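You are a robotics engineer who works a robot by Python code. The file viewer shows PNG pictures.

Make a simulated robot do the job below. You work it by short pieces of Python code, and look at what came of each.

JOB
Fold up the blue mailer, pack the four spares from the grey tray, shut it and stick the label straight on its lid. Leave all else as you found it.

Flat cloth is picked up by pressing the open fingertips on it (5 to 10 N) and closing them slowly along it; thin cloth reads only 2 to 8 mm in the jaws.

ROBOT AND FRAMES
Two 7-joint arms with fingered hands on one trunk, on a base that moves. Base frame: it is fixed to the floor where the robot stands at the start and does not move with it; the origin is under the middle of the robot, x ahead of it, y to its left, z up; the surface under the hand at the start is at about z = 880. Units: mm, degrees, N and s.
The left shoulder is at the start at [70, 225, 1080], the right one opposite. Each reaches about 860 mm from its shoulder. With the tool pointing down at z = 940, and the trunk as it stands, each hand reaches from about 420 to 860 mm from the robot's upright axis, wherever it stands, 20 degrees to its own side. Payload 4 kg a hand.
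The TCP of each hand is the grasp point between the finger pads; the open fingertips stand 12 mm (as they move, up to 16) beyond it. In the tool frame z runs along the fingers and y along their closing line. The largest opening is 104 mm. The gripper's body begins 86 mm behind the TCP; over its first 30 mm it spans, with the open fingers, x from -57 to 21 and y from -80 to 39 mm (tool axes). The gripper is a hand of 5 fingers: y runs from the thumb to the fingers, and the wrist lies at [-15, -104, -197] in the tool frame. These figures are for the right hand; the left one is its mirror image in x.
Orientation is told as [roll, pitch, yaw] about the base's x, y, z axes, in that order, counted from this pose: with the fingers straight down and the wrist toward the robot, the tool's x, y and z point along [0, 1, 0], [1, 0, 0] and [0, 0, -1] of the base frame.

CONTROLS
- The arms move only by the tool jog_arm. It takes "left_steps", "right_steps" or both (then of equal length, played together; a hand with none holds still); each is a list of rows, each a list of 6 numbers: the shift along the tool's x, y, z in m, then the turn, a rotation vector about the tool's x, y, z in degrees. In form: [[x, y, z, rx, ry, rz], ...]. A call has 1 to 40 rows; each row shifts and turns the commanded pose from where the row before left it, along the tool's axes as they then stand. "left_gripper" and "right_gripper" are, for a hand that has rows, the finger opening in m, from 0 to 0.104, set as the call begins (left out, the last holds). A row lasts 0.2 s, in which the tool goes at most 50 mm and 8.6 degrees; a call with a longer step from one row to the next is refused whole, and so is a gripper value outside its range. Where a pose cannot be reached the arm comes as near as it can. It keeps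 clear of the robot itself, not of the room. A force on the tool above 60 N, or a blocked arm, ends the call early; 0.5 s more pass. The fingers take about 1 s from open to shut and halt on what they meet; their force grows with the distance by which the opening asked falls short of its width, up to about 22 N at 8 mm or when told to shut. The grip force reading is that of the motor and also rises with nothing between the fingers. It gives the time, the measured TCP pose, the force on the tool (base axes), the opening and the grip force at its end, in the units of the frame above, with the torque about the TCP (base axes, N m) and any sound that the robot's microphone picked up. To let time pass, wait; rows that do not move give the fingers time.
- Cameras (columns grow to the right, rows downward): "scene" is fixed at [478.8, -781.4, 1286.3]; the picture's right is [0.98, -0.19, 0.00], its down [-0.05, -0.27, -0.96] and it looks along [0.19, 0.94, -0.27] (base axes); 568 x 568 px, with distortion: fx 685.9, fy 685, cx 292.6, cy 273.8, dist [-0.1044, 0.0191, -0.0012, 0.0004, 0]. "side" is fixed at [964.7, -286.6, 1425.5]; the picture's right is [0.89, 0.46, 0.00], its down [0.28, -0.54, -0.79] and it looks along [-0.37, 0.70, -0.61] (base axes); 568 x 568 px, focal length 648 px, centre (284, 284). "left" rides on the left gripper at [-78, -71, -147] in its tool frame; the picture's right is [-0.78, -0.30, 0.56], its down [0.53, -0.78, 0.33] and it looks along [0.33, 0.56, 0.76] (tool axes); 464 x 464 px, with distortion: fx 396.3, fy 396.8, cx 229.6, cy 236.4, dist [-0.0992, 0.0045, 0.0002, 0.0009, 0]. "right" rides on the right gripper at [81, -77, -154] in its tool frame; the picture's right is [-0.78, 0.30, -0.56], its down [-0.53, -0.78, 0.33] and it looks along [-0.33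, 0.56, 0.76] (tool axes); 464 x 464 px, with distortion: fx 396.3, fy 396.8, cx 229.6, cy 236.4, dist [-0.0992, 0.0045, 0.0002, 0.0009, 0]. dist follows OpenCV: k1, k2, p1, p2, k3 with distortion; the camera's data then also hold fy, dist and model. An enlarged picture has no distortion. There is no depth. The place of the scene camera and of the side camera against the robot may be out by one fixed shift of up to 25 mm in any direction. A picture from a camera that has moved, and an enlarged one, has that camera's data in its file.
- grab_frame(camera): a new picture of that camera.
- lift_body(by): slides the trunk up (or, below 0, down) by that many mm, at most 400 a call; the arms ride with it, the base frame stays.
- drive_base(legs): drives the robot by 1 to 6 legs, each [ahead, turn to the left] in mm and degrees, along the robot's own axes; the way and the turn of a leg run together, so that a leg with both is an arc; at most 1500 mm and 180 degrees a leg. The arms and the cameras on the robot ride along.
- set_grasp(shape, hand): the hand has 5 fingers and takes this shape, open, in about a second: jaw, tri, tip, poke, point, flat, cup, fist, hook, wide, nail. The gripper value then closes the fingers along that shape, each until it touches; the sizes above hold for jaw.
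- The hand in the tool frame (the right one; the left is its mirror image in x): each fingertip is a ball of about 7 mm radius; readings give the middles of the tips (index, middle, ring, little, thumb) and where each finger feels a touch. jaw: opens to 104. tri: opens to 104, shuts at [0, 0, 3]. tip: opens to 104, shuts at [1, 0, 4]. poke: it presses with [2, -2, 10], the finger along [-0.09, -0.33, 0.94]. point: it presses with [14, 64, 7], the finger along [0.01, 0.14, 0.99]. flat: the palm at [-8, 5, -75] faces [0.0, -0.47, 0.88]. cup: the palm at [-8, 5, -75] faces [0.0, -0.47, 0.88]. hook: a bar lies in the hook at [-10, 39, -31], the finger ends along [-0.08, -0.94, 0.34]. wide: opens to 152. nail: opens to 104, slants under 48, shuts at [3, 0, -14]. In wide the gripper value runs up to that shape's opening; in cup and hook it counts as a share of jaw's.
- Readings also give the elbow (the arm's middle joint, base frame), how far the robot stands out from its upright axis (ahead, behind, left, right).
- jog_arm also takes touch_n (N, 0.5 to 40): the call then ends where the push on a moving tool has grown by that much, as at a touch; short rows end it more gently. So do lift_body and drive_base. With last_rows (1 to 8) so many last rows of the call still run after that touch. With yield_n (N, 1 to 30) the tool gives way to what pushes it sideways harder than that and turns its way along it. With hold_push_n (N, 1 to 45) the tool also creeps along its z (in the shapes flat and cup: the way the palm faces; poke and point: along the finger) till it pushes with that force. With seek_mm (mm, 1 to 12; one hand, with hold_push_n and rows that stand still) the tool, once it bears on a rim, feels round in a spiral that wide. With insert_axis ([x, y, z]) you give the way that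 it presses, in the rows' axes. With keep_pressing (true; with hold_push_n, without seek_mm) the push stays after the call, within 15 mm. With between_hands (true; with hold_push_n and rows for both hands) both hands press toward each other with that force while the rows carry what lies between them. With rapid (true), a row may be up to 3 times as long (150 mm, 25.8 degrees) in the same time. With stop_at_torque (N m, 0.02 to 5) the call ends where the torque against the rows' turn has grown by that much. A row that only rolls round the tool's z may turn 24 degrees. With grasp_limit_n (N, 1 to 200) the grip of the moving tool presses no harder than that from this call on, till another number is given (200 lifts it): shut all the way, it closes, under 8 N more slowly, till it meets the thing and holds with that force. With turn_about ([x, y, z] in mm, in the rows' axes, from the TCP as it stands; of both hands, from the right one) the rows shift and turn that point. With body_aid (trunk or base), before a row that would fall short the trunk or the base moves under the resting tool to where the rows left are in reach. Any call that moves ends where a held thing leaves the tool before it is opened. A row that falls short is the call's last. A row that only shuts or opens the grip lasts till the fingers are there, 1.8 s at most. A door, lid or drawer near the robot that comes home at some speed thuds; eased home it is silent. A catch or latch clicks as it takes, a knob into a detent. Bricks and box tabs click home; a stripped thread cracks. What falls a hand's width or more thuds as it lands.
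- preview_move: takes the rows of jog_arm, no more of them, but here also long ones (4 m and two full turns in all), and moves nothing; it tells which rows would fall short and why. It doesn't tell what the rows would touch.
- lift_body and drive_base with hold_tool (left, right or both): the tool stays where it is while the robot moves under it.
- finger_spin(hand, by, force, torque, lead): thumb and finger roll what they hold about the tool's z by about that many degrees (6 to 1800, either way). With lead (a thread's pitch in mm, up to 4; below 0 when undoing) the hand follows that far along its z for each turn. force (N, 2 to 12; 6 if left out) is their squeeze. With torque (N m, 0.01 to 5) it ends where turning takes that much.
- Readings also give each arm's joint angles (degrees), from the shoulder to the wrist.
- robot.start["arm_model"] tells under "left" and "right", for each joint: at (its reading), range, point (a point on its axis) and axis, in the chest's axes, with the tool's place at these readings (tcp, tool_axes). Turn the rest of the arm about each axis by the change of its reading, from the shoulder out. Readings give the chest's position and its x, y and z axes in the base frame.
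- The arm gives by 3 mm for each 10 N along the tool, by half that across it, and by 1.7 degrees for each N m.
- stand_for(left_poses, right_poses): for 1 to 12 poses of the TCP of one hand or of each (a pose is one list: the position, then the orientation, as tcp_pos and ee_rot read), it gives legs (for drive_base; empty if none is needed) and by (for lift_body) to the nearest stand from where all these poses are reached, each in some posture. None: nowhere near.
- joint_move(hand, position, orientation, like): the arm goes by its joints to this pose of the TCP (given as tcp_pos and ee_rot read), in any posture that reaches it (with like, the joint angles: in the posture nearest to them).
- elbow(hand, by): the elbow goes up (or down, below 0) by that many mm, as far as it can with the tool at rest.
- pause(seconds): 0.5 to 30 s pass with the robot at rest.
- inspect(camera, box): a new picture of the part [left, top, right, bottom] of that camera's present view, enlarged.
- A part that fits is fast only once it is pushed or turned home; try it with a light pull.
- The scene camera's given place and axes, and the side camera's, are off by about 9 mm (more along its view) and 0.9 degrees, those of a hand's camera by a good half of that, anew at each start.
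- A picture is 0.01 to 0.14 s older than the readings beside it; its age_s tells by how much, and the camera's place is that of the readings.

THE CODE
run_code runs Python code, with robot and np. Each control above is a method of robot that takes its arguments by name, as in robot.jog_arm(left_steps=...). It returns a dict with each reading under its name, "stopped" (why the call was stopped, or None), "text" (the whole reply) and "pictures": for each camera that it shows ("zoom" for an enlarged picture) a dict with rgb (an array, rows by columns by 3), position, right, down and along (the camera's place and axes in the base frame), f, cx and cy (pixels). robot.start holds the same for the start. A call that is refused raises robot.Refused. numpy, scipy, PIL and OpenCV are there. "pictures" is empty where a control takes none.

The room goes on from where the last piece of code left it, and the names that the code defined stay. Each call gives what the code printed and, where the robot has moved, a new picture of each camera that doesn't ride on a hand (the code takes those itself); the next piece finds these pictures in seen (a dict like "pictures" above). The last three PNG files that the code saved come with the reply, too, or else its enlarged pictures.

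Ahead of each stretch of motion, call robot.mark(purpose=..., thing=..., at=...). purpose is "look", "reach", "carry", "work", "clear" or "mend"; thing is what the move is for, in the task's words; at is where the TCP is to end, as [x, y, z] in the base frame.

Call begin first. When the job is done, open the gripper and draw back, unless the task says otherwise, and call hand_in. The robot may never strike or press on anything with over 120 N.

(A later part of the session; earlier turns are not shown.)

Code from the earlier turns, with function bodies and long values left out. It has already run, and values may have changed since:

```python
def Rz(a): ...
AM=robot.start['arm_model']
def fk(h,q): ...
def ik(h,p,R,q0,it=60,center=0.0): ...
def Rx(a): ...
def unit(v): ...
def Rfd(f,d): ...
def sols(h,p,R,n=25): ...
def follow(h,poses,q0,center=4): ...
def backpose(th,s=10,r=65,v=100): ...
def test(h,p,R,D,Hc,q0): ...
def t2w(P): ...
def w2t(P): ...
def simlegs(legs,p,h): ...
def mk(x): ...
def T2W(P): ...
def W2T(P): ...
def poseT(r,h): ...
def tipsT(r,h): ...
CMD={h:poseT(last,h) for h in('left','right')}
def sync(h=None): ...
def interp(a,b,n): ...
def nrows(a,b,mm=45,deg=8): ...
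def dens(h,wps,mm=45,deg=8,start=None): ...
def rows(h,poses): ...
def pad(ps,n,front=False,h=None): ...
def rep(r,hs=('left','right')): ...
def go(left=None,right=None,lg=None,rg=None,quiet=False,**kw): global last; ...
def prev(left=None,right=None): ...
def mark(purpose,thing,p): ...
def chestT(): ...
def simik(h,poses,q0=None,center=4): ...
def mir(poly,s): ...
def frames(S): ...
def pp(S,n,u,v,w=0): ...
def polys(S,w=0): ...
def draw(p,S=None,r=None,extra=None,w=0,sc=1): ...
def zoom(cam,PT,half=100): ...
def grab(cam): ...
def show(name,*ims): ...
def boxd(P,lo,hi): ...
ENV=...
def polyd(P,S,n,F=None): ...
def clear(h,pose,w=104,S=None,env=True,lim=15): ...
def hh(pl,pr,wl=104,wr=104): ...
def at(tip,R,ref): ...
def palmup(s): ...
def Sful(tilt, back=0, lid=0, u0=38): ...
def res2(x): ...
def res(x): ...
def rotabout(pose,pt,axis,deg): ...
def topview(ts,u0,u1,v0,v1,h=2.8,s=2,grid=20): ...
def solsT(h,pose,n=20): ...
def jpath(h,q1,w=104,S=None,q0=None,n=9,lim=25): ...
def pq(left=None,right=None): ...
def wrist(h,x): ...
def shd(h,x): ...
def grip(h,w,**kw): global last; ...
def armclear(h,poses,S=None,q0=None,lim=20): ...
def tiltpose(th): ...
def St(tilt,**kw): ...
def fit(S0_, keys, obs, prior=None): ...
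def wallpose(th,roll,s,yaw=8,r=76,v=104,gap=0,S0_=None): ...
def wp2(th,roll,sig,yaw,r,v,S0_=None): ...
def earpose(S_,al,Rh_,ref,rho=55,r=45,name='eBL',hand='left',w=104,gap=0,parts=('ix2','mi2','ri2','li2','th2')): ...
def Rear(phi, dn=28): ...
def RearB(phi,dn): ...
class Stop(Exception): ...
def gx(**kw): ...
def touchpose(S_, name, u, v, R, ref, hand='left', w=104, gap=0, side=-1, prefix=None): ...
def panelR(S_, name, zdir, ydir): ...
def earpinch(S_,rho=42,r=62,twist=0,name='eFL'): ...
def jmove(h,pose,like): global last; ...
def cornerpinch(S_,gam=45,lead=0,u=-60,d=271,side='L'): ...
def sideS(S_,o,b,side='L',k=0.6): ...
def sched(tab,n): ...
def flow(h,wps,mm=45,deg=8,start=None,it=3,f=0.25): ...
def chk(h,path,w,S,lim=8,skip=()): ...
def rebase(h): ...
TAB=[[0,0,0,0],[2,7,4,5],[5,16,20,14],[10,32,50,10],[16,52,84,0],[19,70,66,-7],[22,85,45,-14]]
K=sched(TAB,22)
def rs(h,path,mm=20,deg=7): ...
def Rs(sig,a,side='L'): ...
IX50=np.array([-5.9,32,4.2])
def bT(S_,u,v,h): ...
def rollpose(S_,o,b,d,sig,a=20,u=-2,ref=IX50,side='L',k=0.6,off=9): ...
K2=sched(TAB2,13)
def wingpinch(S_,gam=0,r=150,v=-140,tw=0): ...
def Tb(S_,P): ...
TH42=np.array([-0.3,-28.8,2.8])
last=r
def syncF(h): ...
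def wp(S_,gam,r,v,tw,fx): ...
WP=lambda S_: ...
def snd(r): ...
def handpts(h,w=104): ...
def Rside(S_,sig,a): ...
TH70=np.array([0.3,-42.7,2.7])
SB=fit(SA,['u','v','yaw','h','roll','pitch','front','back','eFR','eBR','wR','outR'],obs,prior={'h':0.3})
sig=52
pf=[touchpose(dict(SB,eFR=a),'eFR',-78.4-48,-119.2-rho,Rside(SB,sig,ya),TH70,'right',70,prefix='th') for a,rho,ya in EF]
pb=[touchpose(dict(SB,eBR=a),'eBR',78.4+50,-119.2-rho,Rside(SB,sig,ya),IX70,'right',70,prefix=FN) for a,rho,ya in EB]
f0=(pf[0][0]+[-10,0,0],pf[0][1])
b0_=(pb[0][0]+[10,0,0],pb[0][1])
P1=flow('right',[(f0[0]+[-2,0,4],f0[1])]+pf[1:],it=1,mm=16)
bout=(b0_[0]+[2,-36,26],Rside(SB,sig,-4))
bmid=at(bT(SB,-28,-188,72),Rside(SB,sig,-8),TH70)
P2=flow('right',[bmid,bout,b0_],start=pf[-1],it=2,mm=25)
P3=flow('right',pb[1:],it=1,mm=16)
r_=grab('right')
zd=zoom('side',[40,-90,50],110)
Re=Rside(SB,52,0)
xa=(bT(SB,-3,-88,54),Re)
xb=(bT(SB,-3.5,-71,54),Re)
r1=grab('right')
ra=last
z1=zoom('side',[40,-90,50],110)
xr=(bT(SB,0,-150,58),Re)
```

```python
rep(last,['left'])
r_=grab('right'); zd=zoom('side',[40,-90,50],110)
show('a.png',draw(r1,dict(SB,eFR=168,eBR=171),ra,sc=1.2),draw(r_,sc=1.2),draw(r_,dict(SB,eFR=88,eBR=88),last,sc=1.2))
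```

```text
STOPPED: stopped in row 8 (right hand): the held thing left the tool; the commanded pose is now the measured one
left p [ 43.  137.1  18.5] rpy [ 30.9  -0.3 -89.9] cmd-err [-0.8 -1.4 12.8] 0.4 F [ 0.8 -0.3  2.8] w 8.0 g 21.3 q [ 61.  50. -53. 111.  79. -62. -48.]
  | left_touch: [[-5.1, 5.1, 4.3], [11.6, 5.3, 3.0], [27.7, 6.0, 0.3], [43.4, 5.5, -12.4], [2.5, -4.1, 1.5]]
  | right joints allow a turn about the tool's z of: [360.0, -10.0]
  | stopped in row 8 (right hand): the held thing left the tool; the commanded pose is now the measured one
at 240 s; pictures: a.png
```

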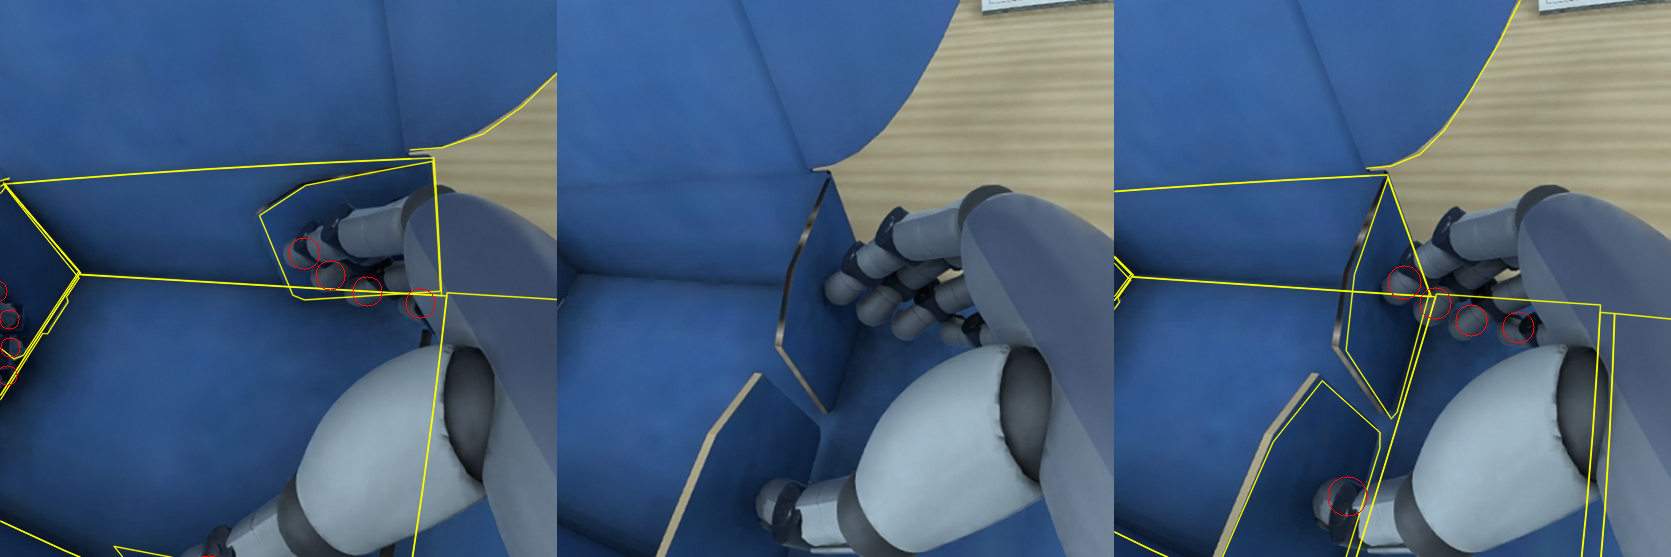

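```python
sync()
za=zoom('scene',[20,-200,10],50); zs=zoom('side',[40,-150,10],70)
SB=dict(SB,eFR=89,eBR=90)
show('a.png',draw(za,SB),draw(zs,SB))
x0=cornerpinch(SB,42,u=-57,d=270,side='R'); pre=(x0[0]-x0[1][:,2]*55,x0[1]); print(x0[0].round(1),clear('right',x0,36,SB,lim=30))
for q_,m,el in solsT('right',pre,16)[:6]: print(q_.round(),round(m),el.round())
p,R=CMD['right']
for ret in (np.array([-70,-230,130.]),np.array([-110,-330,110.])):
  o=simik('right',dens('right',[(p+[-10,-35,45],R),(ret,R)])); q0=o[-1][0]; print(shd('right',(ret,R)))
  for like in ([1,8,30,92,134,-71,-95],[30,40,-10,100,134,-71,-70]):
    c,Rc=chestT(); q1=ik('right',Rc.T@(pre[0]-c),Rc.T@pre[1],np.array(like,float))[0]; print('q1',q1.round())
    jpath('right',q1,40,SB,q0=q0,n=9)
```

```text
[ -19.4 -251.8    6.5] {'table': (10, 'th2'), 'disp': (28, 'li2'), 'inR': (16, 'ix2')}
[-11.  67. -26. 103.  41.  66.  14.] 41 [-452. -526.   60.]
[-16.  23.  17. 103. -21.  58.  66.] 41 [-506. -363.  -94.]
[  52.   77. -106.  103.   62.   84.    0.] 31 [-371. -544.  138.]
[  1.  -5.  43. 103. 122. -80. -86.] 18 [-424. -213. -129.]
[ -16.   60.  -16.  103. -147.  -62. -159.] 13 [-472. -511.   34.]
right ik maxerr 0.0 min margin 15 end q [  87.   93.  -78.  129.  -73.   36. -129.] min elbow h 186
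312
q1 [ -7.   5.  32. 103. 134. -69. -94.]
    [ -70. -230.  130.] elb [-440. -558.  204.] {}
    [ -56. -150.  230.] elb [-379. -551.  192.] {}
    [ -22. -137.  321.] elb [-328. -534.  157.] {}
    [  43. -180.  353.] elb [-296. -507.  104.] {}
    [ 111. -234.  297.] elb [-287. -472.   41.] {}
    [ 140. -256.  184.] elb [-303. -429.  -21.] {'disp': (-4, 'cam0'), 'label': (-12, 'cam0'), 'wR': (25, 'mi0')}
    [ 110. -245.   79.] elb [-342. -379.  -75.] {'disp': (9, 'p20'), 'label': (-3, 'wr0'), 'inR': (5, 'cam0')}
    [  39. -243.   24.] elb [-399. -325. -112.] {'table': (-8, 'th1'), 'disp': (18, 'li0'), 'label': (7, 'p30'), 'inR': (-11, 'th1')}
    [ -61. -287.    7.] elb [-467. -268. -127.] {}
q1 [ -13.   15.   24.  103.  147.  -62. -104.]
    [ -70. -230.  130.] elb [-440. -558.  204.] {}
    [ -58. -156.  216.] elb [-386. -553.  193.] {}
    [ -19. -145.  293.] elb [-341. -539.  160.] {}
    [  48. -182.  310.] elb [-313. -517.  110.] {}
    [ 111. -226.  247.] elb [-307. -489.   51.] {'wR': (17, 'mi1')}
    [ 129. -240.  136.] elb [-325. -454.   -9.] {'table': (15, 'cam0'), 'disp': (6, 'cam0'), 'label': (3, 'cam0'), 'wR': (22, 'ri1')}
    [  93. -228.   43.] elb [-365. -414.  -61.] {'table': (25, 'th2'), 'disp': (10, 'p30'), 'label': (5, 'wr0'), 'inR': (17, 'th2')}
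    [  25. -229.    6.] elb [-424. -369.  -97.] {'table': (-26, 'th2'), 'outR': (19, 'ix2'), 'rimR': (14, 'ix2'), 'inR': (-1, 'th0')}
    [ -61. -287.    7.] elb [-493. -321. -112.] {}
right ik maxerr 0.0 min margin 11 end q [  94.  108.  -90.  122.  -50.   45. -161.] min elbow h 186
346
q1 [ -7.   5.  32. 103. 134. -69. -94.]
    [-110. -330.  110.] elb [-525. -547.  195.] {}
    [ -53. -253.  216.] elb [-452. -557.  207.] {}
    [  -1. -215.  303.] elb [-381. -552.  188.] {}
    [  60. -225.  337.] elb [-327. -531.  141.] {}
    [ 120. -252.  293.] elb [-299. -497.   75.] {}
    [ 145. -260.  192.] elb [-302. -452.    3.] {'disp': (-16, 'cam0'), 'label': (-19, 'cam0')}
    [ 116. -245.   92.] elb [-335. -397.  -62.] {'table': (21, 'cam0'), 'disp': (3, 'p10'), 'label': (-2, 'wr0'), 'inR': (7, 'cam0')}
    [  44. -244.   34.] elb [-394. -335. -108.] {'table': (1, 'th1'), 'disp': (17, 'p30'), 'label': (2, 'p30'), 'inR': (-7, 'th1')}
    [ -61. -287.    7.] elb [-467. -268. -127.] {}
q1 [ -13.   15.   24.  103.  147.  -62. -104.]
    [-110. -330.  110.] elb [-525. -547.  195.] {}
    [ -57. -259.  206.] elb [-459. -557.  208.] {}
    [  -2. -227.  279.] elb [-395. -554.  191.] {}
    [  63. -235.  298.] elb [-345. -539.  147.] {}
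    [ 119. -255.  242.] elb [-321. -512.   85.] {}
    [ 136. -253.  140.] elb [-325. -475.   16.] {'table': (21, 'cam0'), 'disp': (-7, 'cam0'), 'label': (-17, 'cam0')}
    [ 100. -233.   51.] elb [-360. -430.  -47.] {'disp': (6, 'p30'), 'label': (-4, 'wr0'), 'inR': (21, 'cam0')}
    [  30. -232.   13.] elb [-419. -378.  -92.] {'table': (-19, 'th1'), 'label': (24, 'p30'), 'outR': (25, 'ix2'), 'rimR': (20, 'ix2'), 'inR': (-6, 'th0')}
    [ -61. -287.    7.] elb [-493. -321. -112.] {}
at 240 s; pictures: a.png
```

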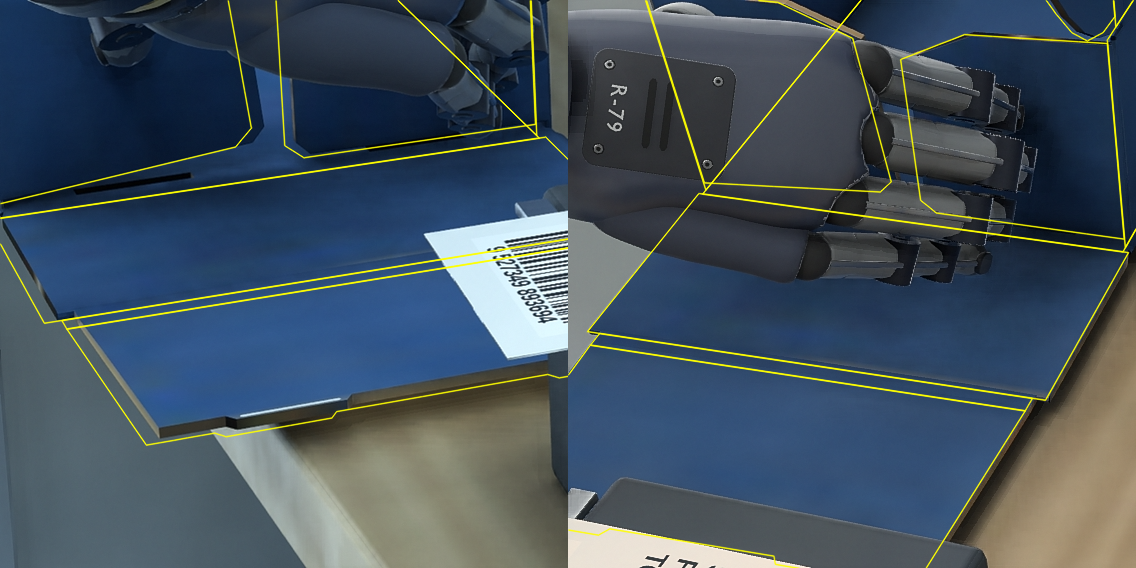

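```python
obs=[(za,'inR',-72.5,-292.2,160,432),(za,'outR',-79.9,-204.5,58,315),(za,'base',-41.6,-116,133,183),(zs,'outR',-79.9,-204.5,594-568,330),(zs,'outR',79.9,-204.5,1050-568,401),(zs,'base',78,-122,1128-568,254)]
SB=fit(SB,['u','v','yaw','h','roll'],obs,prior={'u':0.3,'v':0.3,'h':0.3,'roll':0.3})
x0=cornerpinch(SB,42,u=-57,d=270,side='R'); pre=(x0[0]-x0[1][:,2]*45,x0[1]); print(x0[0].round(1))
def jclear(h,q0,q1,w,S,n=17):
    c,Rc=chestT(); m=999; pts=[]
    for t in np.linspace(0,1,n):
        p,R,P,A=fk(h,q0*(1-t)+q1*t); x=(Rc@p+c,Rc@R); pts.append(x[0])
        d=clear(h,x,w=w,S=S,lim=150); m=min([m]+[v[0] for v in d.values()])
        E=np.linspace(Rc@P[3]+c,wrist(h,x),8); m=min([m]+[(boxd(E,*b)-50).min() for b in ENV.values()])
    pts=np.array(pts); a,b=pts[0],pts[-1]; s=np.clip((pts-a)@(b-a)/((b-a)@(b-a)+1e-9),0,1)
    return round(m),round(np.linalg.norm(np.diff(pts,axis=0),axis=1).sum()),round(np.linalg.norm(pts-a-s[:,None]*(b-a),axis=1).max()),round(min(a[2],b[2])-pts[:,2].min())
c,Rc=chestT(); p,R=CMD['right']; out=[]
for ret in ([-60,-220,130],[-110,-220,120],[-110,-280,160]):
  for tw in (0,40):
    Rr=R@Rz(tw); o=follow('right',[(Rc.T@(x[0]-c),Rc.T@x[1]) for x in dens('right',[(p+[-10,-35,45],R),(np.array(ret,float),Rr)])],last['right_joint angles']); q0=o[-1][0]
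    for tg in ([-120,-320,60],[-150,-330,110],[-110,-300,140],[-190,-350,60]):
      for roll in (0,40):
        Rt=Rx(-roll)@x0[1]; x=(np.array(tg,float),Rt)
        if shd('right',x)<270: continue
        for like in ([1,8,30,92,134,-71,-95],[40,50,-20,120,90,-60,-60]):
          q1,e,m,_=ik('right',Rc.T@(x[0]-c),Rc.T@x[1],np.array(like,float),center=2)
          if e<1: out.append((jclear('right',q0,q1,60,SB),ret,tw,tg,roll,q0.round(),q1.round()))
out.sort(key=lambda o:-min(o[0][0],60)*6+o[0][1])
for o in out[:12]: print(o)
```

```text
{'u': 48.4, 'v': 14.4, 'yaw': -1.7, 'h': 1.6, 'roll': -1.5} res 1.0
[ -16.6 -253.7    8.9]
((60, 692, 258, 0), [-110, -220, 120], 0, [-110, -300, 140], 40, array([  86.,   99.,  -79.,  137.,  -75.,   34., -127.]), array([-13.,  38.,  44., 128., 123., -61., -74.]))
((66, 709, 264, 0), [-110, -280, 160], 0, [-110, -300, 140], 40, array([  91.,  104.,  -77.,  128.,  -57.,   45., -142.]), array([-13.,  38.,  44., 128., 123., -61., -74.]))
((68, 717, 265, 0), [-110, -220, 120], 0, [-110, -300, 140], 0, array([  86.,   99.,  -79.,  137.,  -75.,   34., -127.]), array([-11.,  13.,  40., 125., 134., -55., -73.]))
((66, 718, 271, 0), [-110, -220, 120], 0, [-110, -300, 140], 40, array([  86.,   99.,  -79.,  137.,  -75.,   34., -127.]), array([ -9.,  34.,  44., 128., 120., -66., -71.]))
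((68, 732, 275, 0), [-110, -280, 160], 0, [-110, -300, 140], 40, array([  91.,  104.,  -77.,  128.,  -57.,   45., -142.]), array([ -9.,  34.,  44., 128., 120., -66., -71.]))
((60, 737, 256, 0), [-60, -220, 130], 0, [-110, -300, 140], 0, array([  86.,   90.,  -78.,  128.,  -76.,   36., -125.]), array([-11.,  13.,  40., 125., 134., -55., -73.]))
((61, 738, 265, 0), [-60, -220, 130], 0, [-110, -300, 140], 40, array([  86.,   90.,  -78.,  128.,  -76.,   36., -125.]), array([ -9.,  34.,  44., 128., 120., -66., -71.]))
((66, 738, 271, 0), [-110, -280, 160], 0, [-110, -300, 140], 0, array([  91.,  104.,  -77.,  128.,  -57.,   45., -142.]), array([-11.,  13.,  40., 125., 134., -55., -73.]))
((55, 713, 251, 0), [-60, -220, 130], 0, [-110, -300, 140], 40, array([  86.,   90.,  -78.,  128.,  -76.,   36., -125.]), array([-13.,  38.,  44., 128., 123., -61., -74.]))
((69, 745, 279, 0), [-110, -220, 120], 0, [-110, -300, 140], 0, array([  86.,   99.,  -79.,  137.,  -75.,   34., -127.]), array([ -8.,   9.,  42., 125., 129., -59., -69.]))
((70, 763, 284, 0), [-110, -280, 160], 0, [-110, -300, 140], 0, array([  91.,  104.,  -77.,  128.,  -57.,   45., -142.]), array([ -8.,   9.,  42., 125., 129., -59., -69.]))
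((62, 765, 270, 0), [-60, -220, 130], 0, [-110, -300, 140], 0, array([  86.,   90.,  -78.,  128.,  -76.,   36., -125.]), array([ -8.,   9.,  42., 125., 129., -59., -69.]))
at 240 s; pictures: none, as the robot has not moved
```

```python
print(np.array(AM['right']['range']).round() if 'right' in AM else AM.keys())
out=[]
for ret in ([-40,-200,130],[-80,-220,120],[-110,-260,120]):
  for tw in (0,40):
    Rr=R@Rz(tw); o=follow('right',[(Rc.T@(x[0]-c),Rc.T@x[1]) for x in dens('right',[(p+[-10,-35,45],R),(np.array(ret,float),Rr)])],last['right_joint angles']); q0=o[-1][0]
    for tg in ([-70,-295,20],[-100,-320,50],[-110,-300,100]):
      for roll in (0,30):
        Rt=Rx(-roll)@x0[1]; x=(np.array(tg,float),Rt)
        if shd('right',x)<270: continue
        for like in ([-5,15,25,100,-40,68,82],[-11,60,-20,103,30,66,20],[40,75,-90,103,60,80,0]):
          q1,e,m,_=ik('right',Rc.T@(x[0]-c),Rc.T@x[1],np.array(like,float),center=2)
          if e<1: out.append((jclear('right',q0,q1,60,SB),ret,tw,tg,roll,q0.round(),q1.round()))
out.sort(key=lambda o:-min(o[0][0],45)*8+o[0][1])
for o in out[:8]: print(o)
pathR=[cornerpinch(sideS(SB,o_,b,'R'),42,ld,u=-57,d=270,side='R') for o_,b,ld in K]
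IXR50=IX50*[-1,1,1]; THR42=TH42*[-1,1,1]
st2=[rollpose(SB,*k,ref=IXR50,side='R') for k in K2]
fin=[at(bT(SB,-8,-131.5,h_),Rz(SB['yaw'])@Rs(s_,a_,'R'),THR42) for h_,s_,a_ in ((54,17,10),(44,5,7),(28,0,5))]
allp=dens('right',[pathR[0]],start=pre)+pathR[1:]+dens('right',[st2[0]],start=pathR[-1])+st2[1:]+dens('right',fin,start=st2[-1])
for q0 in ([-5,15,25,100,-40,68,82],[-11,67,-26,103,41,66,14],[1,-5,43,103,122,-80,-86]):
    o=simik('right',[pre]+allp,q0=q0)
    for x in o[::7]: print('    ',x[0].round(),round(x[2]))
```

```text
[[ -66.  170.]
 [ -23.  147.]
 [-147.  147.]
 [   2.  144.]
 [-164.  164.]
 [-115.  115.]
 [-172.  172.]]
((69, 105, 29, 0), [-110, -260, 120], 0, [-110, -300, 100], 30, array([  87.,  104.,  -81.,  132.,  -62.,   36., -142.]), array([ 48., 107., -82., 125.,  45.,  55.,   6.]))
((65, 129, 38, 3), [-80, -220, 120], 0, [-110, -300, 100], 30, array([  85.,   94.,  -79.,  132.,  -77.,   34., -126.]), array([ 48., 107., -82., 125.,  45.,  55.,   6.]))
((69, 129, 23, 0), [-110, -260, 120], 0, [-100, -320, 50], 30, array([  87.,  104.,  -81.,  132.,  -62.,   36., -142.]), array([ 46., 101., -87., 116.,  43.,  61.,   4.]))
((54, 157, 38, 0), [-80, -220, 120], 0, [-100, -320, 50], 30, array([  85.,   94.,  -79.,  132.,  -77.,   34., -126.]), array([ 46., 101., -87., 116.,  43.,  61.,   4.]))
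((48, 166, 49, 6), [-40, -200, 130], 0, [-110, -300, 100], 30, array([  87.,   84.,  -79.,  127.,  -83.,   36., -119.]), array([ 48., 107., -82., 125.,  45.,  55.,   6.]))
((69, 170, 65, 0), [-110, -260, 120], 0, [-110, -300, 100], 0, array([  87.,  104.,  -81.,  132.,  -62.,   36., -142.]), array([ 41.,  95., -88., 121.,  61.,  77.,   3.]))
((62, 174, 54, 0), [-110, -260, 120], 0, [-100, -320, 50], 0, array([  87.,  104.,  -81.,  132.,  -62.,   36., -142.]), array([ 38.,  89., -89., 110.,  58.,  83.,   5.]))
((72, 200, 77, 0), [-110, -260, 120], 40, [-110, -300, 100], 30, array([ 94.,  94., -75., 133., -79.,  67., -85.]), array([ 48., 107., -82., 125.,  45.,  55.,   6.]))
right ik maxerr 0.0 min margin 12 end q [ 105.   37. -108.   88.  -52.   53.  135.] min elbow h -123
     [ -9.  11.  26. 102. -40.  64.  80.] 34
     [ -2.  49.  12. 122. -71.  44. 100.] 22
     [  70.   46.  -46.  130. -114.   89.  139.] 14
     [ 104.   30.  -84.  121. -109.   89.  151.] 21
     [ 85.  53. -64. 118. -94.  66. 147.] 25
     [ 61.  68. -54.  95. -35.  51. 115.] 49
     [ 90.  58. -79. 102. -53.  41. 142.] 30
     [ 108.   46. -106.   96.  -47.   41.  140.] 32
right ik maxerr 0.0 min margin 12 end q [ 105.   37. -108.   88.  -52.   53.  135.] min elbow h 23
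     [ -9.  65. -27. 102.  41.  64.  15.] 42
     [ 12.  87. -26. 122.  14.  20.  28.] 22
     [  76.   50.  -54.  130. -112.   84.  141.] 14
     [ 105.   30.  -85.  121. -109.   89.  151.] 21
     [ 85.  53. -64. 118. -94.  65. 147.] 25
     [ 62.  68. -54.  95. -35.  50. 114.] 49
     [ 90.  58. -80. 102. -53.  41. 142.] 30
     [ 108.   46. -106.   96.  -47.   41.  140.] 32
right ik maxerr 0.0 min margin 13 end q [ 75.  35. -62.  88.  97. -77. -34.] min elbow h -129
     [  1.  -4.  41. 102. 122. -78. -87.] 19
     [  7.  25.  22. 122.  93. -69. -75.] 22
     [ 67.  44. -42. 130.  64. -92. -43.] 14
     [109.  31. -89. 121.  73. -85. -28.] 23
     [ 97.  55. -78. 118.  90. -58. -33.] 26
     [ 55.  66. -46.  95. 140. -52. -62.] 24
     [ 64.  50. -44. 102. 106. -57. -27.] 42
     [ 71.  41. -54.  96.  99. -67. -25.] 48
at 240 s; pictures: none, as the robot has not moved
```

```python
lo=[o for o in out if o[6][4]<-5]; mi=[o for o in out if -5<=o[6][4]<38]
for o in lo[:6]: print(o)
print()
for o in mi[:6]: print(o)
```

```text
((53, 355, 150, 0), [-110, -260, 120], 40, [-110, -300, 100], 30, array([ 94.,  94., -75., 133., -79.,  67., -85.]), array([-19.,  31.,  40., 125., -49.,  58.,  94.]))
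((44, 378, 142, 0), [-110, -260, 120], 40, [-100, -320, 50], 30, array([ 94.,  94., -75., 133., -79.,  67., -85.]), array([-18.,  28.,  38., 116., -48.,  65.,  85.]))
((58, 389, 163, 0), [-110, -260, 120], 0, [-110, -300, 100], 30, array([  87.,  104.,  -81.,  132.,  -62.,   36., -142.]), array([-19.,  31.,  40., 125., -49.,  58.,  94.]))
((42, 374, 134, 0), [-80, -220, 120], 0, [-110, -300, 100], 30, array([  85.,   94.,  -79.,  132.,  -77.,   34., -126.]), array([-19.,  31.,  40., 125., -49.,  58.,  94.]))
((35, 352, 127, 0), [-80, -220, 120], 40, [-110, -300, 100], 30, array([ 95.,  83., -77., 131., -85.,  67., -75.]), array([-19.,  31.,  40., 125., -49.,  58.,  94.]))
((51, 447, 190, 0), [-110, -260, 120], 40, [-110, -300, 100], 0, array([ 94.,  94., -75., 133., -79.,  67., -85.]), array([-17.,  15.,  35., 121., -37.,  55.,  94.]))

((52, 280, 97, 0), [-80, -220, 120], 40, [-110, -300, 100], 30, array([ 95.,  83., -77., 131., -85.,  67., -75.]), array([-51.,  59.,  42., 125.,  -1.,  42.,  50.]))
((47, 284, 113, 0), [-110, -260, 120], 0, [-110, -300, 100], 30, array([  87.,  104.,  -81.,  132.,  -62.,   36., -142.]), array([-51.,  59.,  42., 125.,  -1.,  42.,  50.]))
((60, 289, 118, 0), [-110, -260, 120], 40, [-110, -300, 100], 30, array([ 94.,  94., -75., 133., -79.,  67., -85.]), array([-51.,  59.,  42., 125.,  -1.,  42.,  50.]))
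((42, 283, 100, 0), [-110, -260, 120], 40, [-100, -320, 50], 30, array([ 94.,  94., -75., 133., -79.,  67., -85.]), array([-50.,  62.,  33., 116.,   4.,  48.,  38.]))
((39, 262, 81, 0), [-80, -220, 120], 0, [-110, -300, 100], 30, array([  85.,   94.,  -79.,  132.,  -77.,   34., -126.]), array([-51.,  59.,  42., 125.,  -1.,  42.,  50.]))
((32, 273, 81, 0), [-80, -220, 120], 40, [-100, -320, 50], 30, array([ 95.,  83., -77., 131., -85.,  67., -75.]), array([-50.,  62.,  33., 116.,   4.,  48.,  38.]))
at 240 s; pictures: none, as the robot has not moved
```

```python
pl,Rl=CMD['left']; xl=(pl+[0,0,-10],Rl)
ret=(np.array([-110,-257,120.]),R@Rz(30))
mark('reach','right side panel of the blue mailer',x0[0])
pth=flow('right',[(p+[-15,-45,50],R),ret],it=2,mm=40)
chk('right',pth,70,SB,lim=12)
gx(left=interp(CMD['left'],xl,3),right=pth,rg=36)
tg=(np.array([-108,-305,90.]),Rx(-30)@x0[1])
c,Rc=chestT(); q1=ik('right',Rc.T@(tg[0]-c),Rc.T@tg[1],np.array([-19,31,40,125,-49,58,94.]),center=0)[0]
jc=jclear('right',np.array(last['right_joint angles']),q1,40,SB); print(q1.round(),jc)
assert jc[0]>38 and jc[2]<190
jmove('right',tg,q1); rep(last,['left'])
pth=flow('right',[(pre[0]+[-12,-10,6],pre[1]),pre],it=2,mm=35); chk('right',pth,36,SB,lim=12); print(pq(right=pth))
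sync('right'); gx(right=pth)
r_=grab('right'); za=zoom('scene',[0,-220,10],50)
show('a.png',draw(r_,SB,last,sc=1.5),draw(za,SB,last))
```

```text
left p [ 42.9 136.7  18. ] rpy [ 31.1  -0.6 -89.6] cmd-err [-0.1 -0.4  9.5] 0.5 F [ 1.2 -0.  19.1] w 8.1 g 22.1 q [ 60.  50. -53. 111.  79. -61. -48.]
right p [-114.  -259.4  121.6] rpy [ 48.2  23.  -21.2] cmd-err [-4.  -2.4  1.6] 0.3 F [ 0.3 -0.3  0.6] w 34.7 g 0.0 q [ 92.  98. -75. 134. -78.  58. -96.]
  | left_touch: [[-4.9, 5.7, 3.5], [10.8, 4.7, 2.8], [28.0, 6.1, -0.3], [42.1, 5.9, -12.2], [1.8, -4.4, 1.6]]
  | left joints allow a turn about the tool's z of: [180.0, -160.0]
  | right joints allow a turn about the tool's z of: [310.0, -40.0]
[-19.  30.  39. 123. -49.  60.  92.] (63, 364, 149, 0)
right p [-107.8 -304.1   90.9] rpy [-49.6 -59.2  90. ] cmd-err [0.2 0.9 0.9] 0.2 F [-0.8  0.3 -0.6] w 34.7 g 0.1 q [-60.  64.  45. 123.  10.  44.  38.]
  | left_touch: [[-5.3, 4.9, 4.4], [11.0, 4.6, 2.8], [28.3, 5.3, 0.3], [44.3, 4.7, -12.4], [2.1, -4.5, 0.9]]
left p [ 42.8 136.5  17.7] rpy [ 31.1  -0.5 -89.6] cmd-err [-0.3 -0.5  9.2] 0.4 F [ 0.4  1.  19.2] w 8.0 g 21.4 q [ 61.  50. -53. 111.  79. -61. -48.]
  | left_touch: [[-5.3, 4.9, 4.4], [11.0, 4.6, 2.8], [28.3, 5.3, 0.3], [44.3, 4.7, -12.4], [2.1, -4.5, 0.9]]
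every row is in reach
right p [ -50.4 -281.7    7.7] rpy [-47.7 -89.   88.2] cmd-err [ 0.5  1.  -1.7] 0.2 F [-0.5  0.2 -0.3] w 34.7 g 0.1 q [-17.  51.  -7. 102.  20.  56.  31.]
  | left_touch: [[-5.0, 5.1, 4.8], [10.3, 5.0, 3.3], [27.3, 5.3, -0.1], [44.7, 5.2, -12.1], [2.0, -5.2, 1.0]]
  | right joints allow a turn about the tool's z of: [210.0, -360.0]
at 249 s; pictures: scene, side, a.png
```

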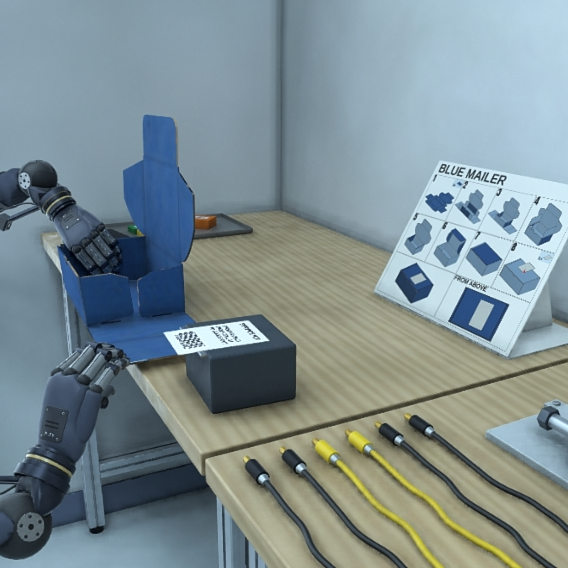

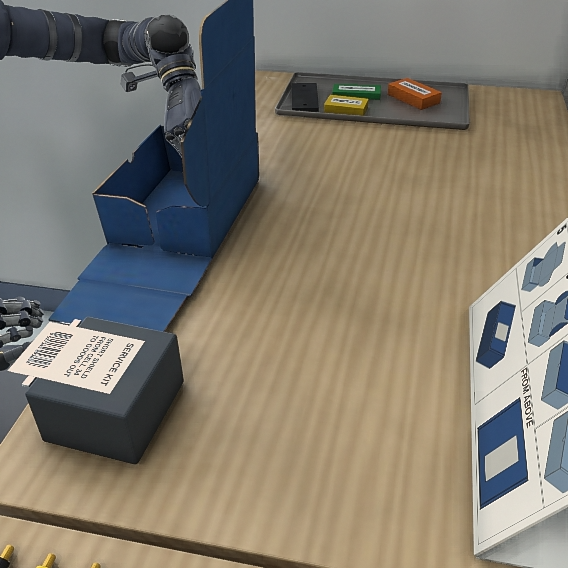

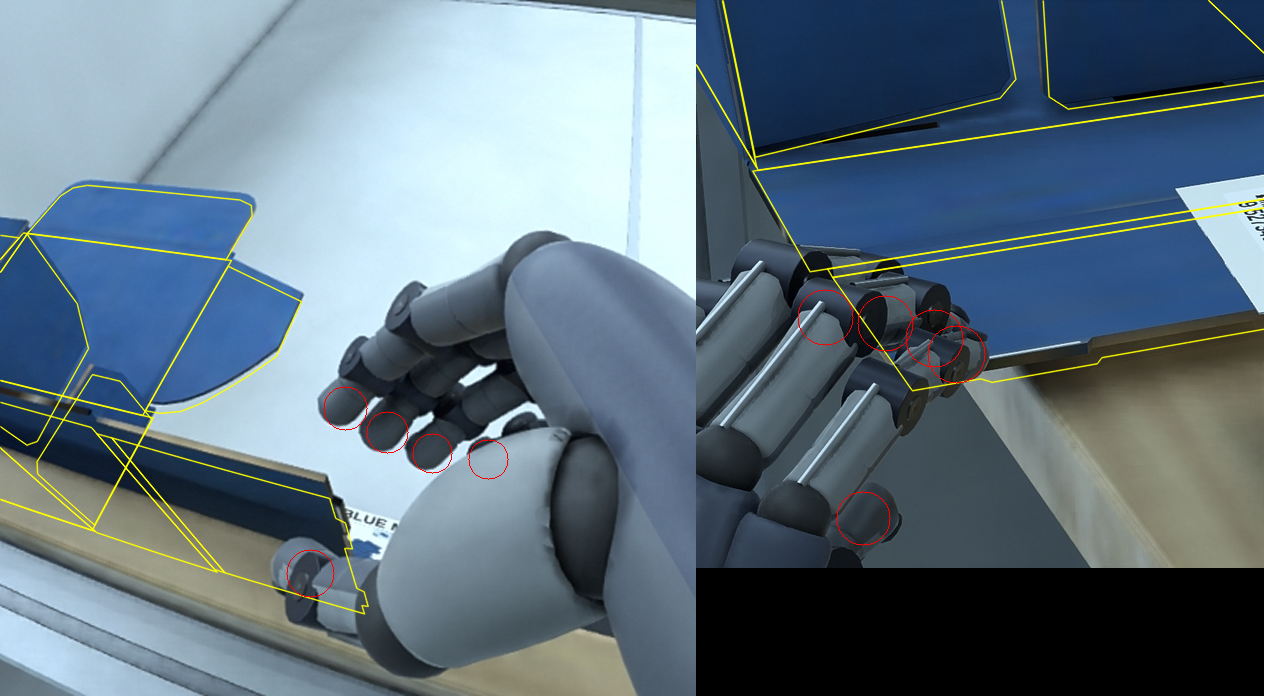

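```python
obs=[(r_,'inR',-72.5,-292.2,326/1.5,476/1.5),(r_,'outR',-79.9,-204.5,97/1.5,421/1.5),(r_,'wR',281.3,-184.4,304/1.5,294/1.5),(za,'inR',-28.6,-295.5,1090-696,347),(za,'base',-26,-116,937-696,126),(za,'base',-78.4,-122,752-696,164)]
SC=fit(SB,['u','v','yaw','h','roll'],obs,prior={'u':0.5,'v':0.5,'h':0.1,'roll':0.1,'yaw':1})
x0=cornerpinch(SC,42,u=-57.5,d=270,side='R'); print(x0[0].round(1),clear('right',x0,36,SC,lim=30),pp(SC,'base',0,122).round(1))
n=22; K=sched(TAB,n)
def blend(t): return dict(SC,roll=SC['roll']*(1-0.6*min(1,3*t)),h=SC['h']*(1-0.6*min(1,3*t)))
pathR=[cornerpinch(sideS(blend(i/n),o_,b,'R'),42,ld,u=-57.5,d=270,side='R') for i,(o_,b,ld) in enumerate(K)]
sync('right'); ap=dens('right',[x0],mm=22)
print(pq(right=ap+flow('right',pathR[1:],20,7,start=x0,it=0)))
for (o_,b,ld),x in list(zip(K,pathR))[2::4]: print(round(o_),round(b),x[0].round(),hh(poseT(last,'left'),x,10,3),{k:v for k,v in clear('right',x,3,sideS(SC,o_,b,'R'),lim=15).items() if k!='inR'})
print(armclear('right',pathR,SC))
gx(right=ap); r=grip('right',0)
r_=grab('right'); za=zoom('scene',[0,-220,10],50)
show('a.png',draw(r_,SC,last,sc=1.5),draw(za,SC,last))
```

```text
{'u': 48.1, 'v': 13.9, 'yaw': -2.2, 'h': 3.6, 'roll': -1.9} res 2.3
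[ -19.7 -253.6   12.6] {'table': (10, 'th2'), 'disp': (27, 'li2'), 'inR': (16, 'ix2')} [ 52.7 135.7   1. ]
every row is in reach
7 4 [ -20. -251.   34.] (323, 'mi0', 'ix2') {}
19 26 [ -19. -230.   80.] (298, 'mi0', 'mi0') {}
32 50 [ -17. -186.  113.] (237, 'mi0', 'mi0') {}
44 78 [ -15. -132.  119.] (170, 'mi0', 'ri0') {'front': (12, 'ix0'), 'eFR': (14, 'ix0')}
64 74 [-14. -95. 125.] (134, 'mi0', 'ri0') {'front': (15, 'ix0')}
85 45 [-13. -71. 138.] (123, 'mi0', 'mi0') {}
{}
right p [ -20.1 -255.8   12.3] rpy [-40.8 -88.6  80.6] cmd-err [-0.5 -2.2 -0.3] 0.1 F [ 0.4 -0.7  0. ] w 34.7 g 0.0 q [ -9.  48. -12. 101.  18.  50.  31.]
  | left_touch: [[-5.2, 5.7, 3.8], [11.2, 5.3, 3.3], [28.2, 5.0, -0.2], [44.5, 4.7, -12.6], [1.8, -4.8, 1.7]]
  | right joints allow a turn about the tool's z of: [90.0, -220.0]
right p [ -20.  -255.6   12.2] rpy [-42.1 -88.3  81.9] cmd-err [-0.3 -2.  -0.4] 0.3 F [ 0.4 -0.3  0.5] w 0.1 g 21.9 q [ -9.  48. -12. 101.  18.  50.  31.]
  | left_touch: [[-4.9, 4.9, 3.9], [10.5, 5.5, 3.5], [27.9, 4.7, 0.3], [43.4, 6.0, -12.1], [1.5, -4.6, 1.2]]
  | right_touch: [[6.2, 0.6, 3.9], [-10.4, -0.3, 3.0], [-28.4, 0.2, 1.5], -, [-0.7, -2.1, 3.4]]
  | right joints allow a turn about the tool's z of: [90.0, -220.0]
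at 252 s; pictures: scene, side, a.png
```

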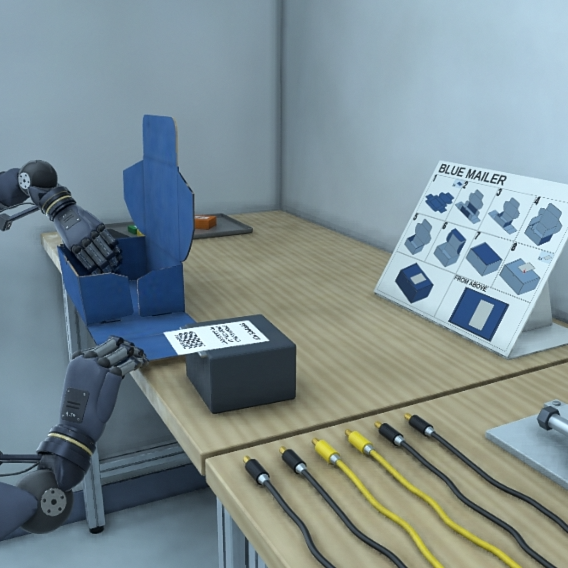

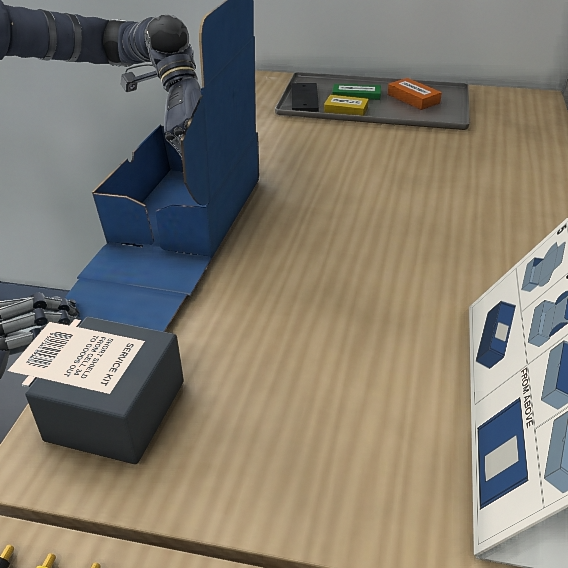

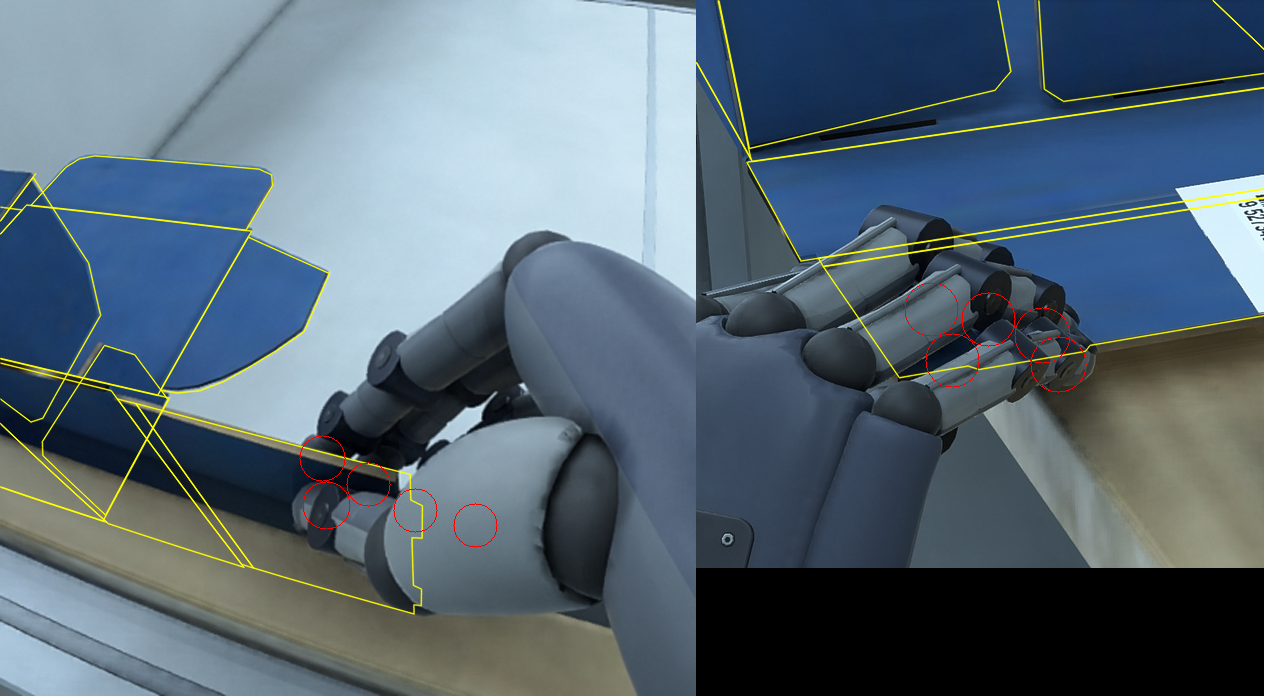

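```python
z1=zoom('scene',bT(SC,78,-150,120),45); z2=zoom('side',bT(SC,78,-150,120),55); z3=zoom('scene',bT(SC,78,-120,20),30)
show('a.png',draw(z1),draw(z2),draw(z3)); show('b.png',draw(z1,SC),draw(z2,SC),draw(z3,SC))
```

```text
at 252 s; pictures: a.png, b.png
```

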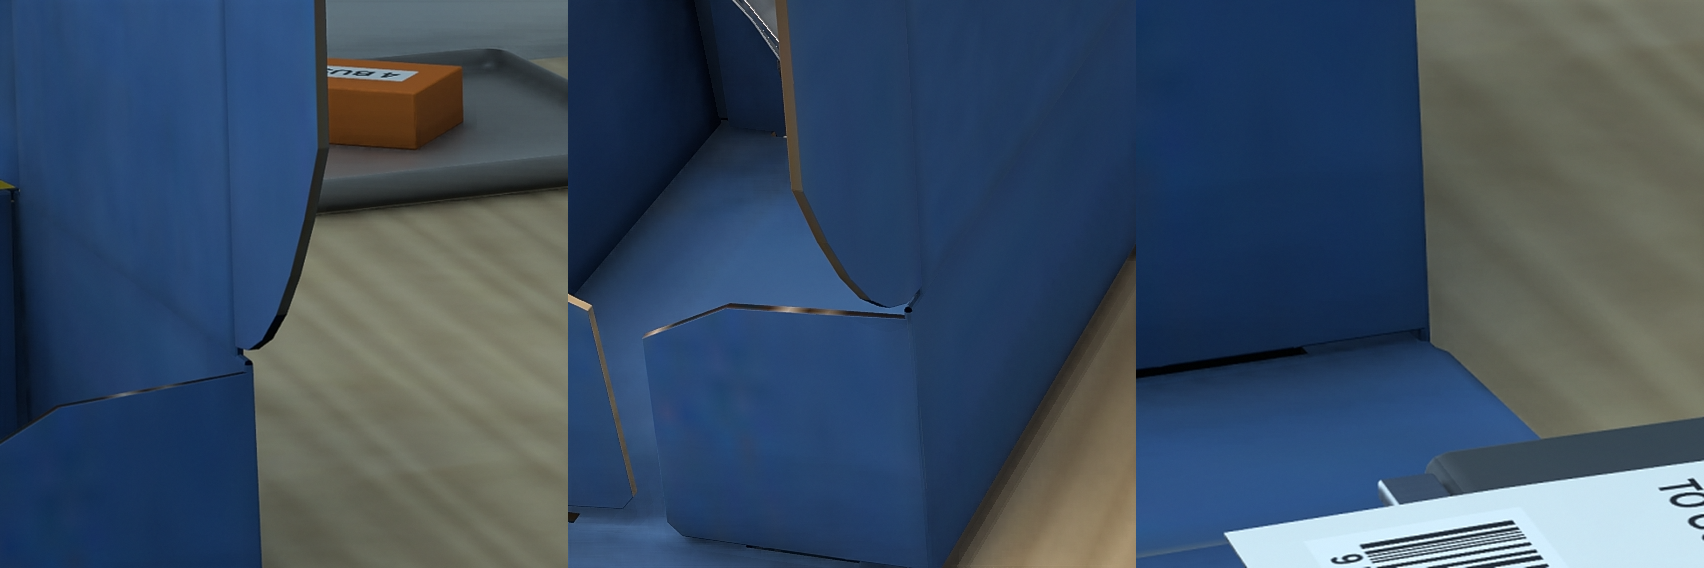

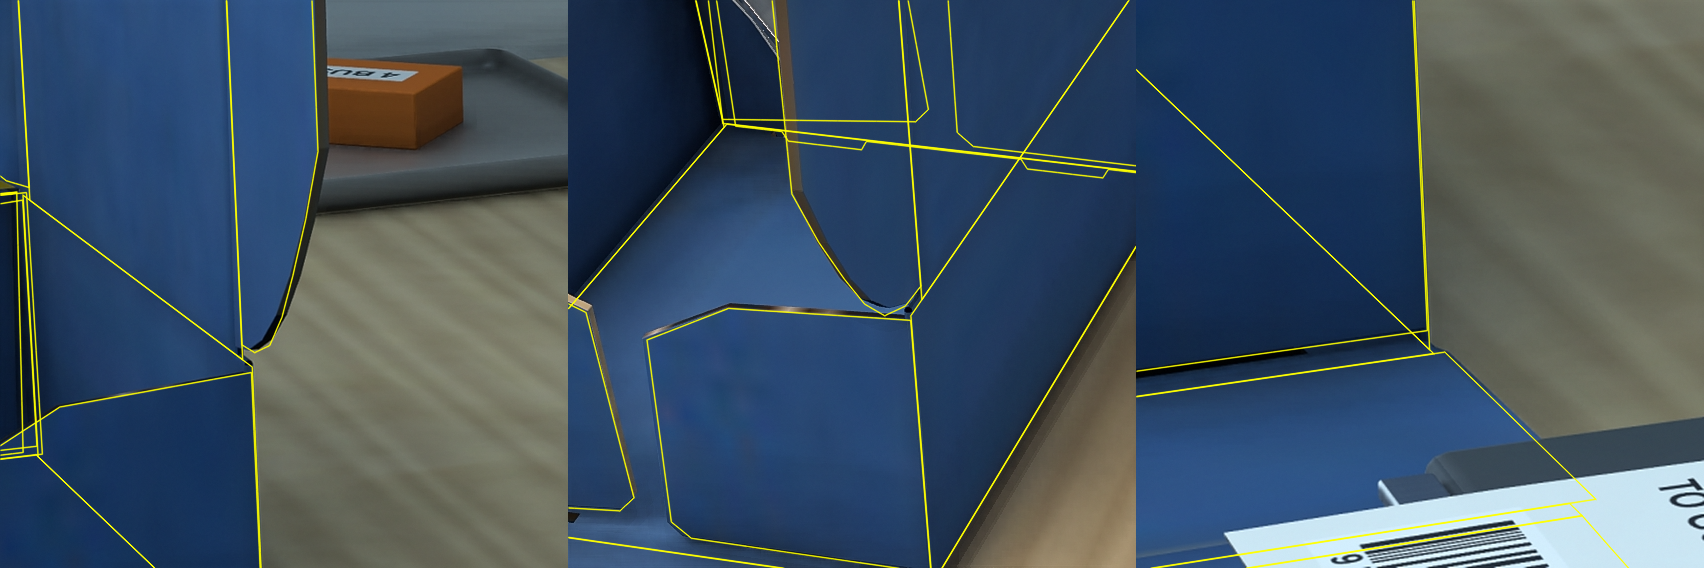

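```python
sync('right'); Rb,tb=frames(SC)['inR']; q=Rb.T@(CMD['right'][0]-tb); print(q.round(1))
TAB=[[0,0,0,0],[2,7,4,6],[5,16,20,15],[10,32,50,10],[16,52,84,0],[19,70,66,-7],[22,86,45,-14]]; K=sched(TAB,22)
pathR=[cornerpinch(sideS(blend(i/n),o_,b,'R'),42,ld,u=q[0],d=-q[1],side='R') for i,(o_,b,ld) in enumerate(K)]
SD=blend(1)
mark('work','right side wall of the blue mailer',pathR[-1][0])
gx(right=rs('right',pathR[1:11])); rep(last,['left'])
r1=grab('right'); z1=zoom('scene',[40,-130,60],80); ra=last
show('a.png',draw(r1,sideS(SD,*K[10][:2],'R'),ra,sc=1.2),draw(z1,sideS(SD,*K[10][:2],'R'),ra))
if np.linalg.norm(last['right_contact_force'])<8 and last['right_grip_force']>15:
    gx(right=rs('right',pathR[11:17])); rep(last,['left'])
    r2=grab('right'); z2=zoom('scene',[40,-130,60],80); rb=last
    show('b.png',draw(r2,sideS(SD,*K[16][:2],'R'),rb,sc=1.2),draw(z2,sideS(SD,*K[16][:2],'R'),rb))
```

```text
[ -57.7 -272.    -0.5]
right p [ -17.8 -188.1  116.3] rpy [-48.2   2.4  87.7] cmd-err [-0.6 -2.3  0.9] 0.4 F [ 0.5 -2.5  0.8] w 0.1 g 22.3 q [  59.   65.  -40.  132. -105.   62.  138.]
  | left_touch: [[-4.9, 4.8, 4.0], [10.9, 4.8, 3.5], [27.8, 4.9, 0.0], [42.8, 6.1, -12.1], [2.3, -5.3, 1.1]]
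  | right_touch: [[7.2, 2.3, 4.7], [-9.9, -1.2, 4.7], [-27.1, -3.6, -0.3], -, [0.5, -2.5, 2.1]]
  | right joints allow a turn about the tool's z of: [40.0, -230.0]
left p [ 42.6 136.3  17.5] rpy [ 31.   -0.3 -89.6] cmd-err [-0.4 -0.8  9. ] 0.3 F [ 1.   0.9 18.2] w 7.9 g 21.6 q [ 60.  50. -54. 111.  79. -61. -48.]
  | left_touch: [[-4.9, 4.8, 4.0], [10.9, 4.8, 3.5], [27.8, 4.9, 0.0], [42.8, 6.1, -12.1], [2.3, -5.3, 1.1]]
  | right_touch: [[7.2, 2.3, 4.7], [-9.9, -1.2, 4.7], [-27.1, -3.6, -0.3], -, [0.5, -2.5, 2.1]]
  | right joints allow a turn about the tool's z of: [40.0, -230.0]
right p [ -14.3 -110.4  122.1] rpy [-48.5  46.8  87.3] cmd-err [ 0.  -0.7  3.8] 0.4 F [-1.9 -1.1  2.1] w 0.1 g 22.3 q [  89.   28.  -70.  122. -119.  106.  143.]
  | left_touch: [[-5.4, 3.9, 3.5], [11.0, 5.2, 3.1], [27.9, 5.6, -0.6], [44.5, 6.8, -11.9], [2.8, -4.9, 2.7]]
  | right_touch: [[8.0, 0.6, 5.4], [-10.1, -0.3, 3.3], [-27.0, -1.7, 0.8], -, [0.2, -2.1, 3.8]]
  | right joints allow a turn about the tool's z of: [50.0, -150.0]
left p [ 43.5 134.7  17.6] rpy [ 31.   -0.1 -89.6] cmd-err [ 0.4 -2.4  9.1] 0.4 F [ 1.8  0.1 18. ] w 8.0 g 21.9 q [ 60.  50. -54. 111.  78. -61. -47.]
  | left_touch: [[-5.4, 3.9, 3.5], [11.0, 5.2, 3.1], [27.9, 5.6, -0.6], [44.5, 6.8, -11.9], [2.8, -4.9, 2.7]]
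  | right_touch: [[8.0, 0.6, 5.4], [-10.1, -0.3, 3.3], [-27.0, -1.7, 0.8], -, [0.2, -2.1, 3.8]]
  | right joints allow a turn about the tool's z of: [50.0, -150.0]
at 257 s; pictures: scene, side, a.png, b.png
```

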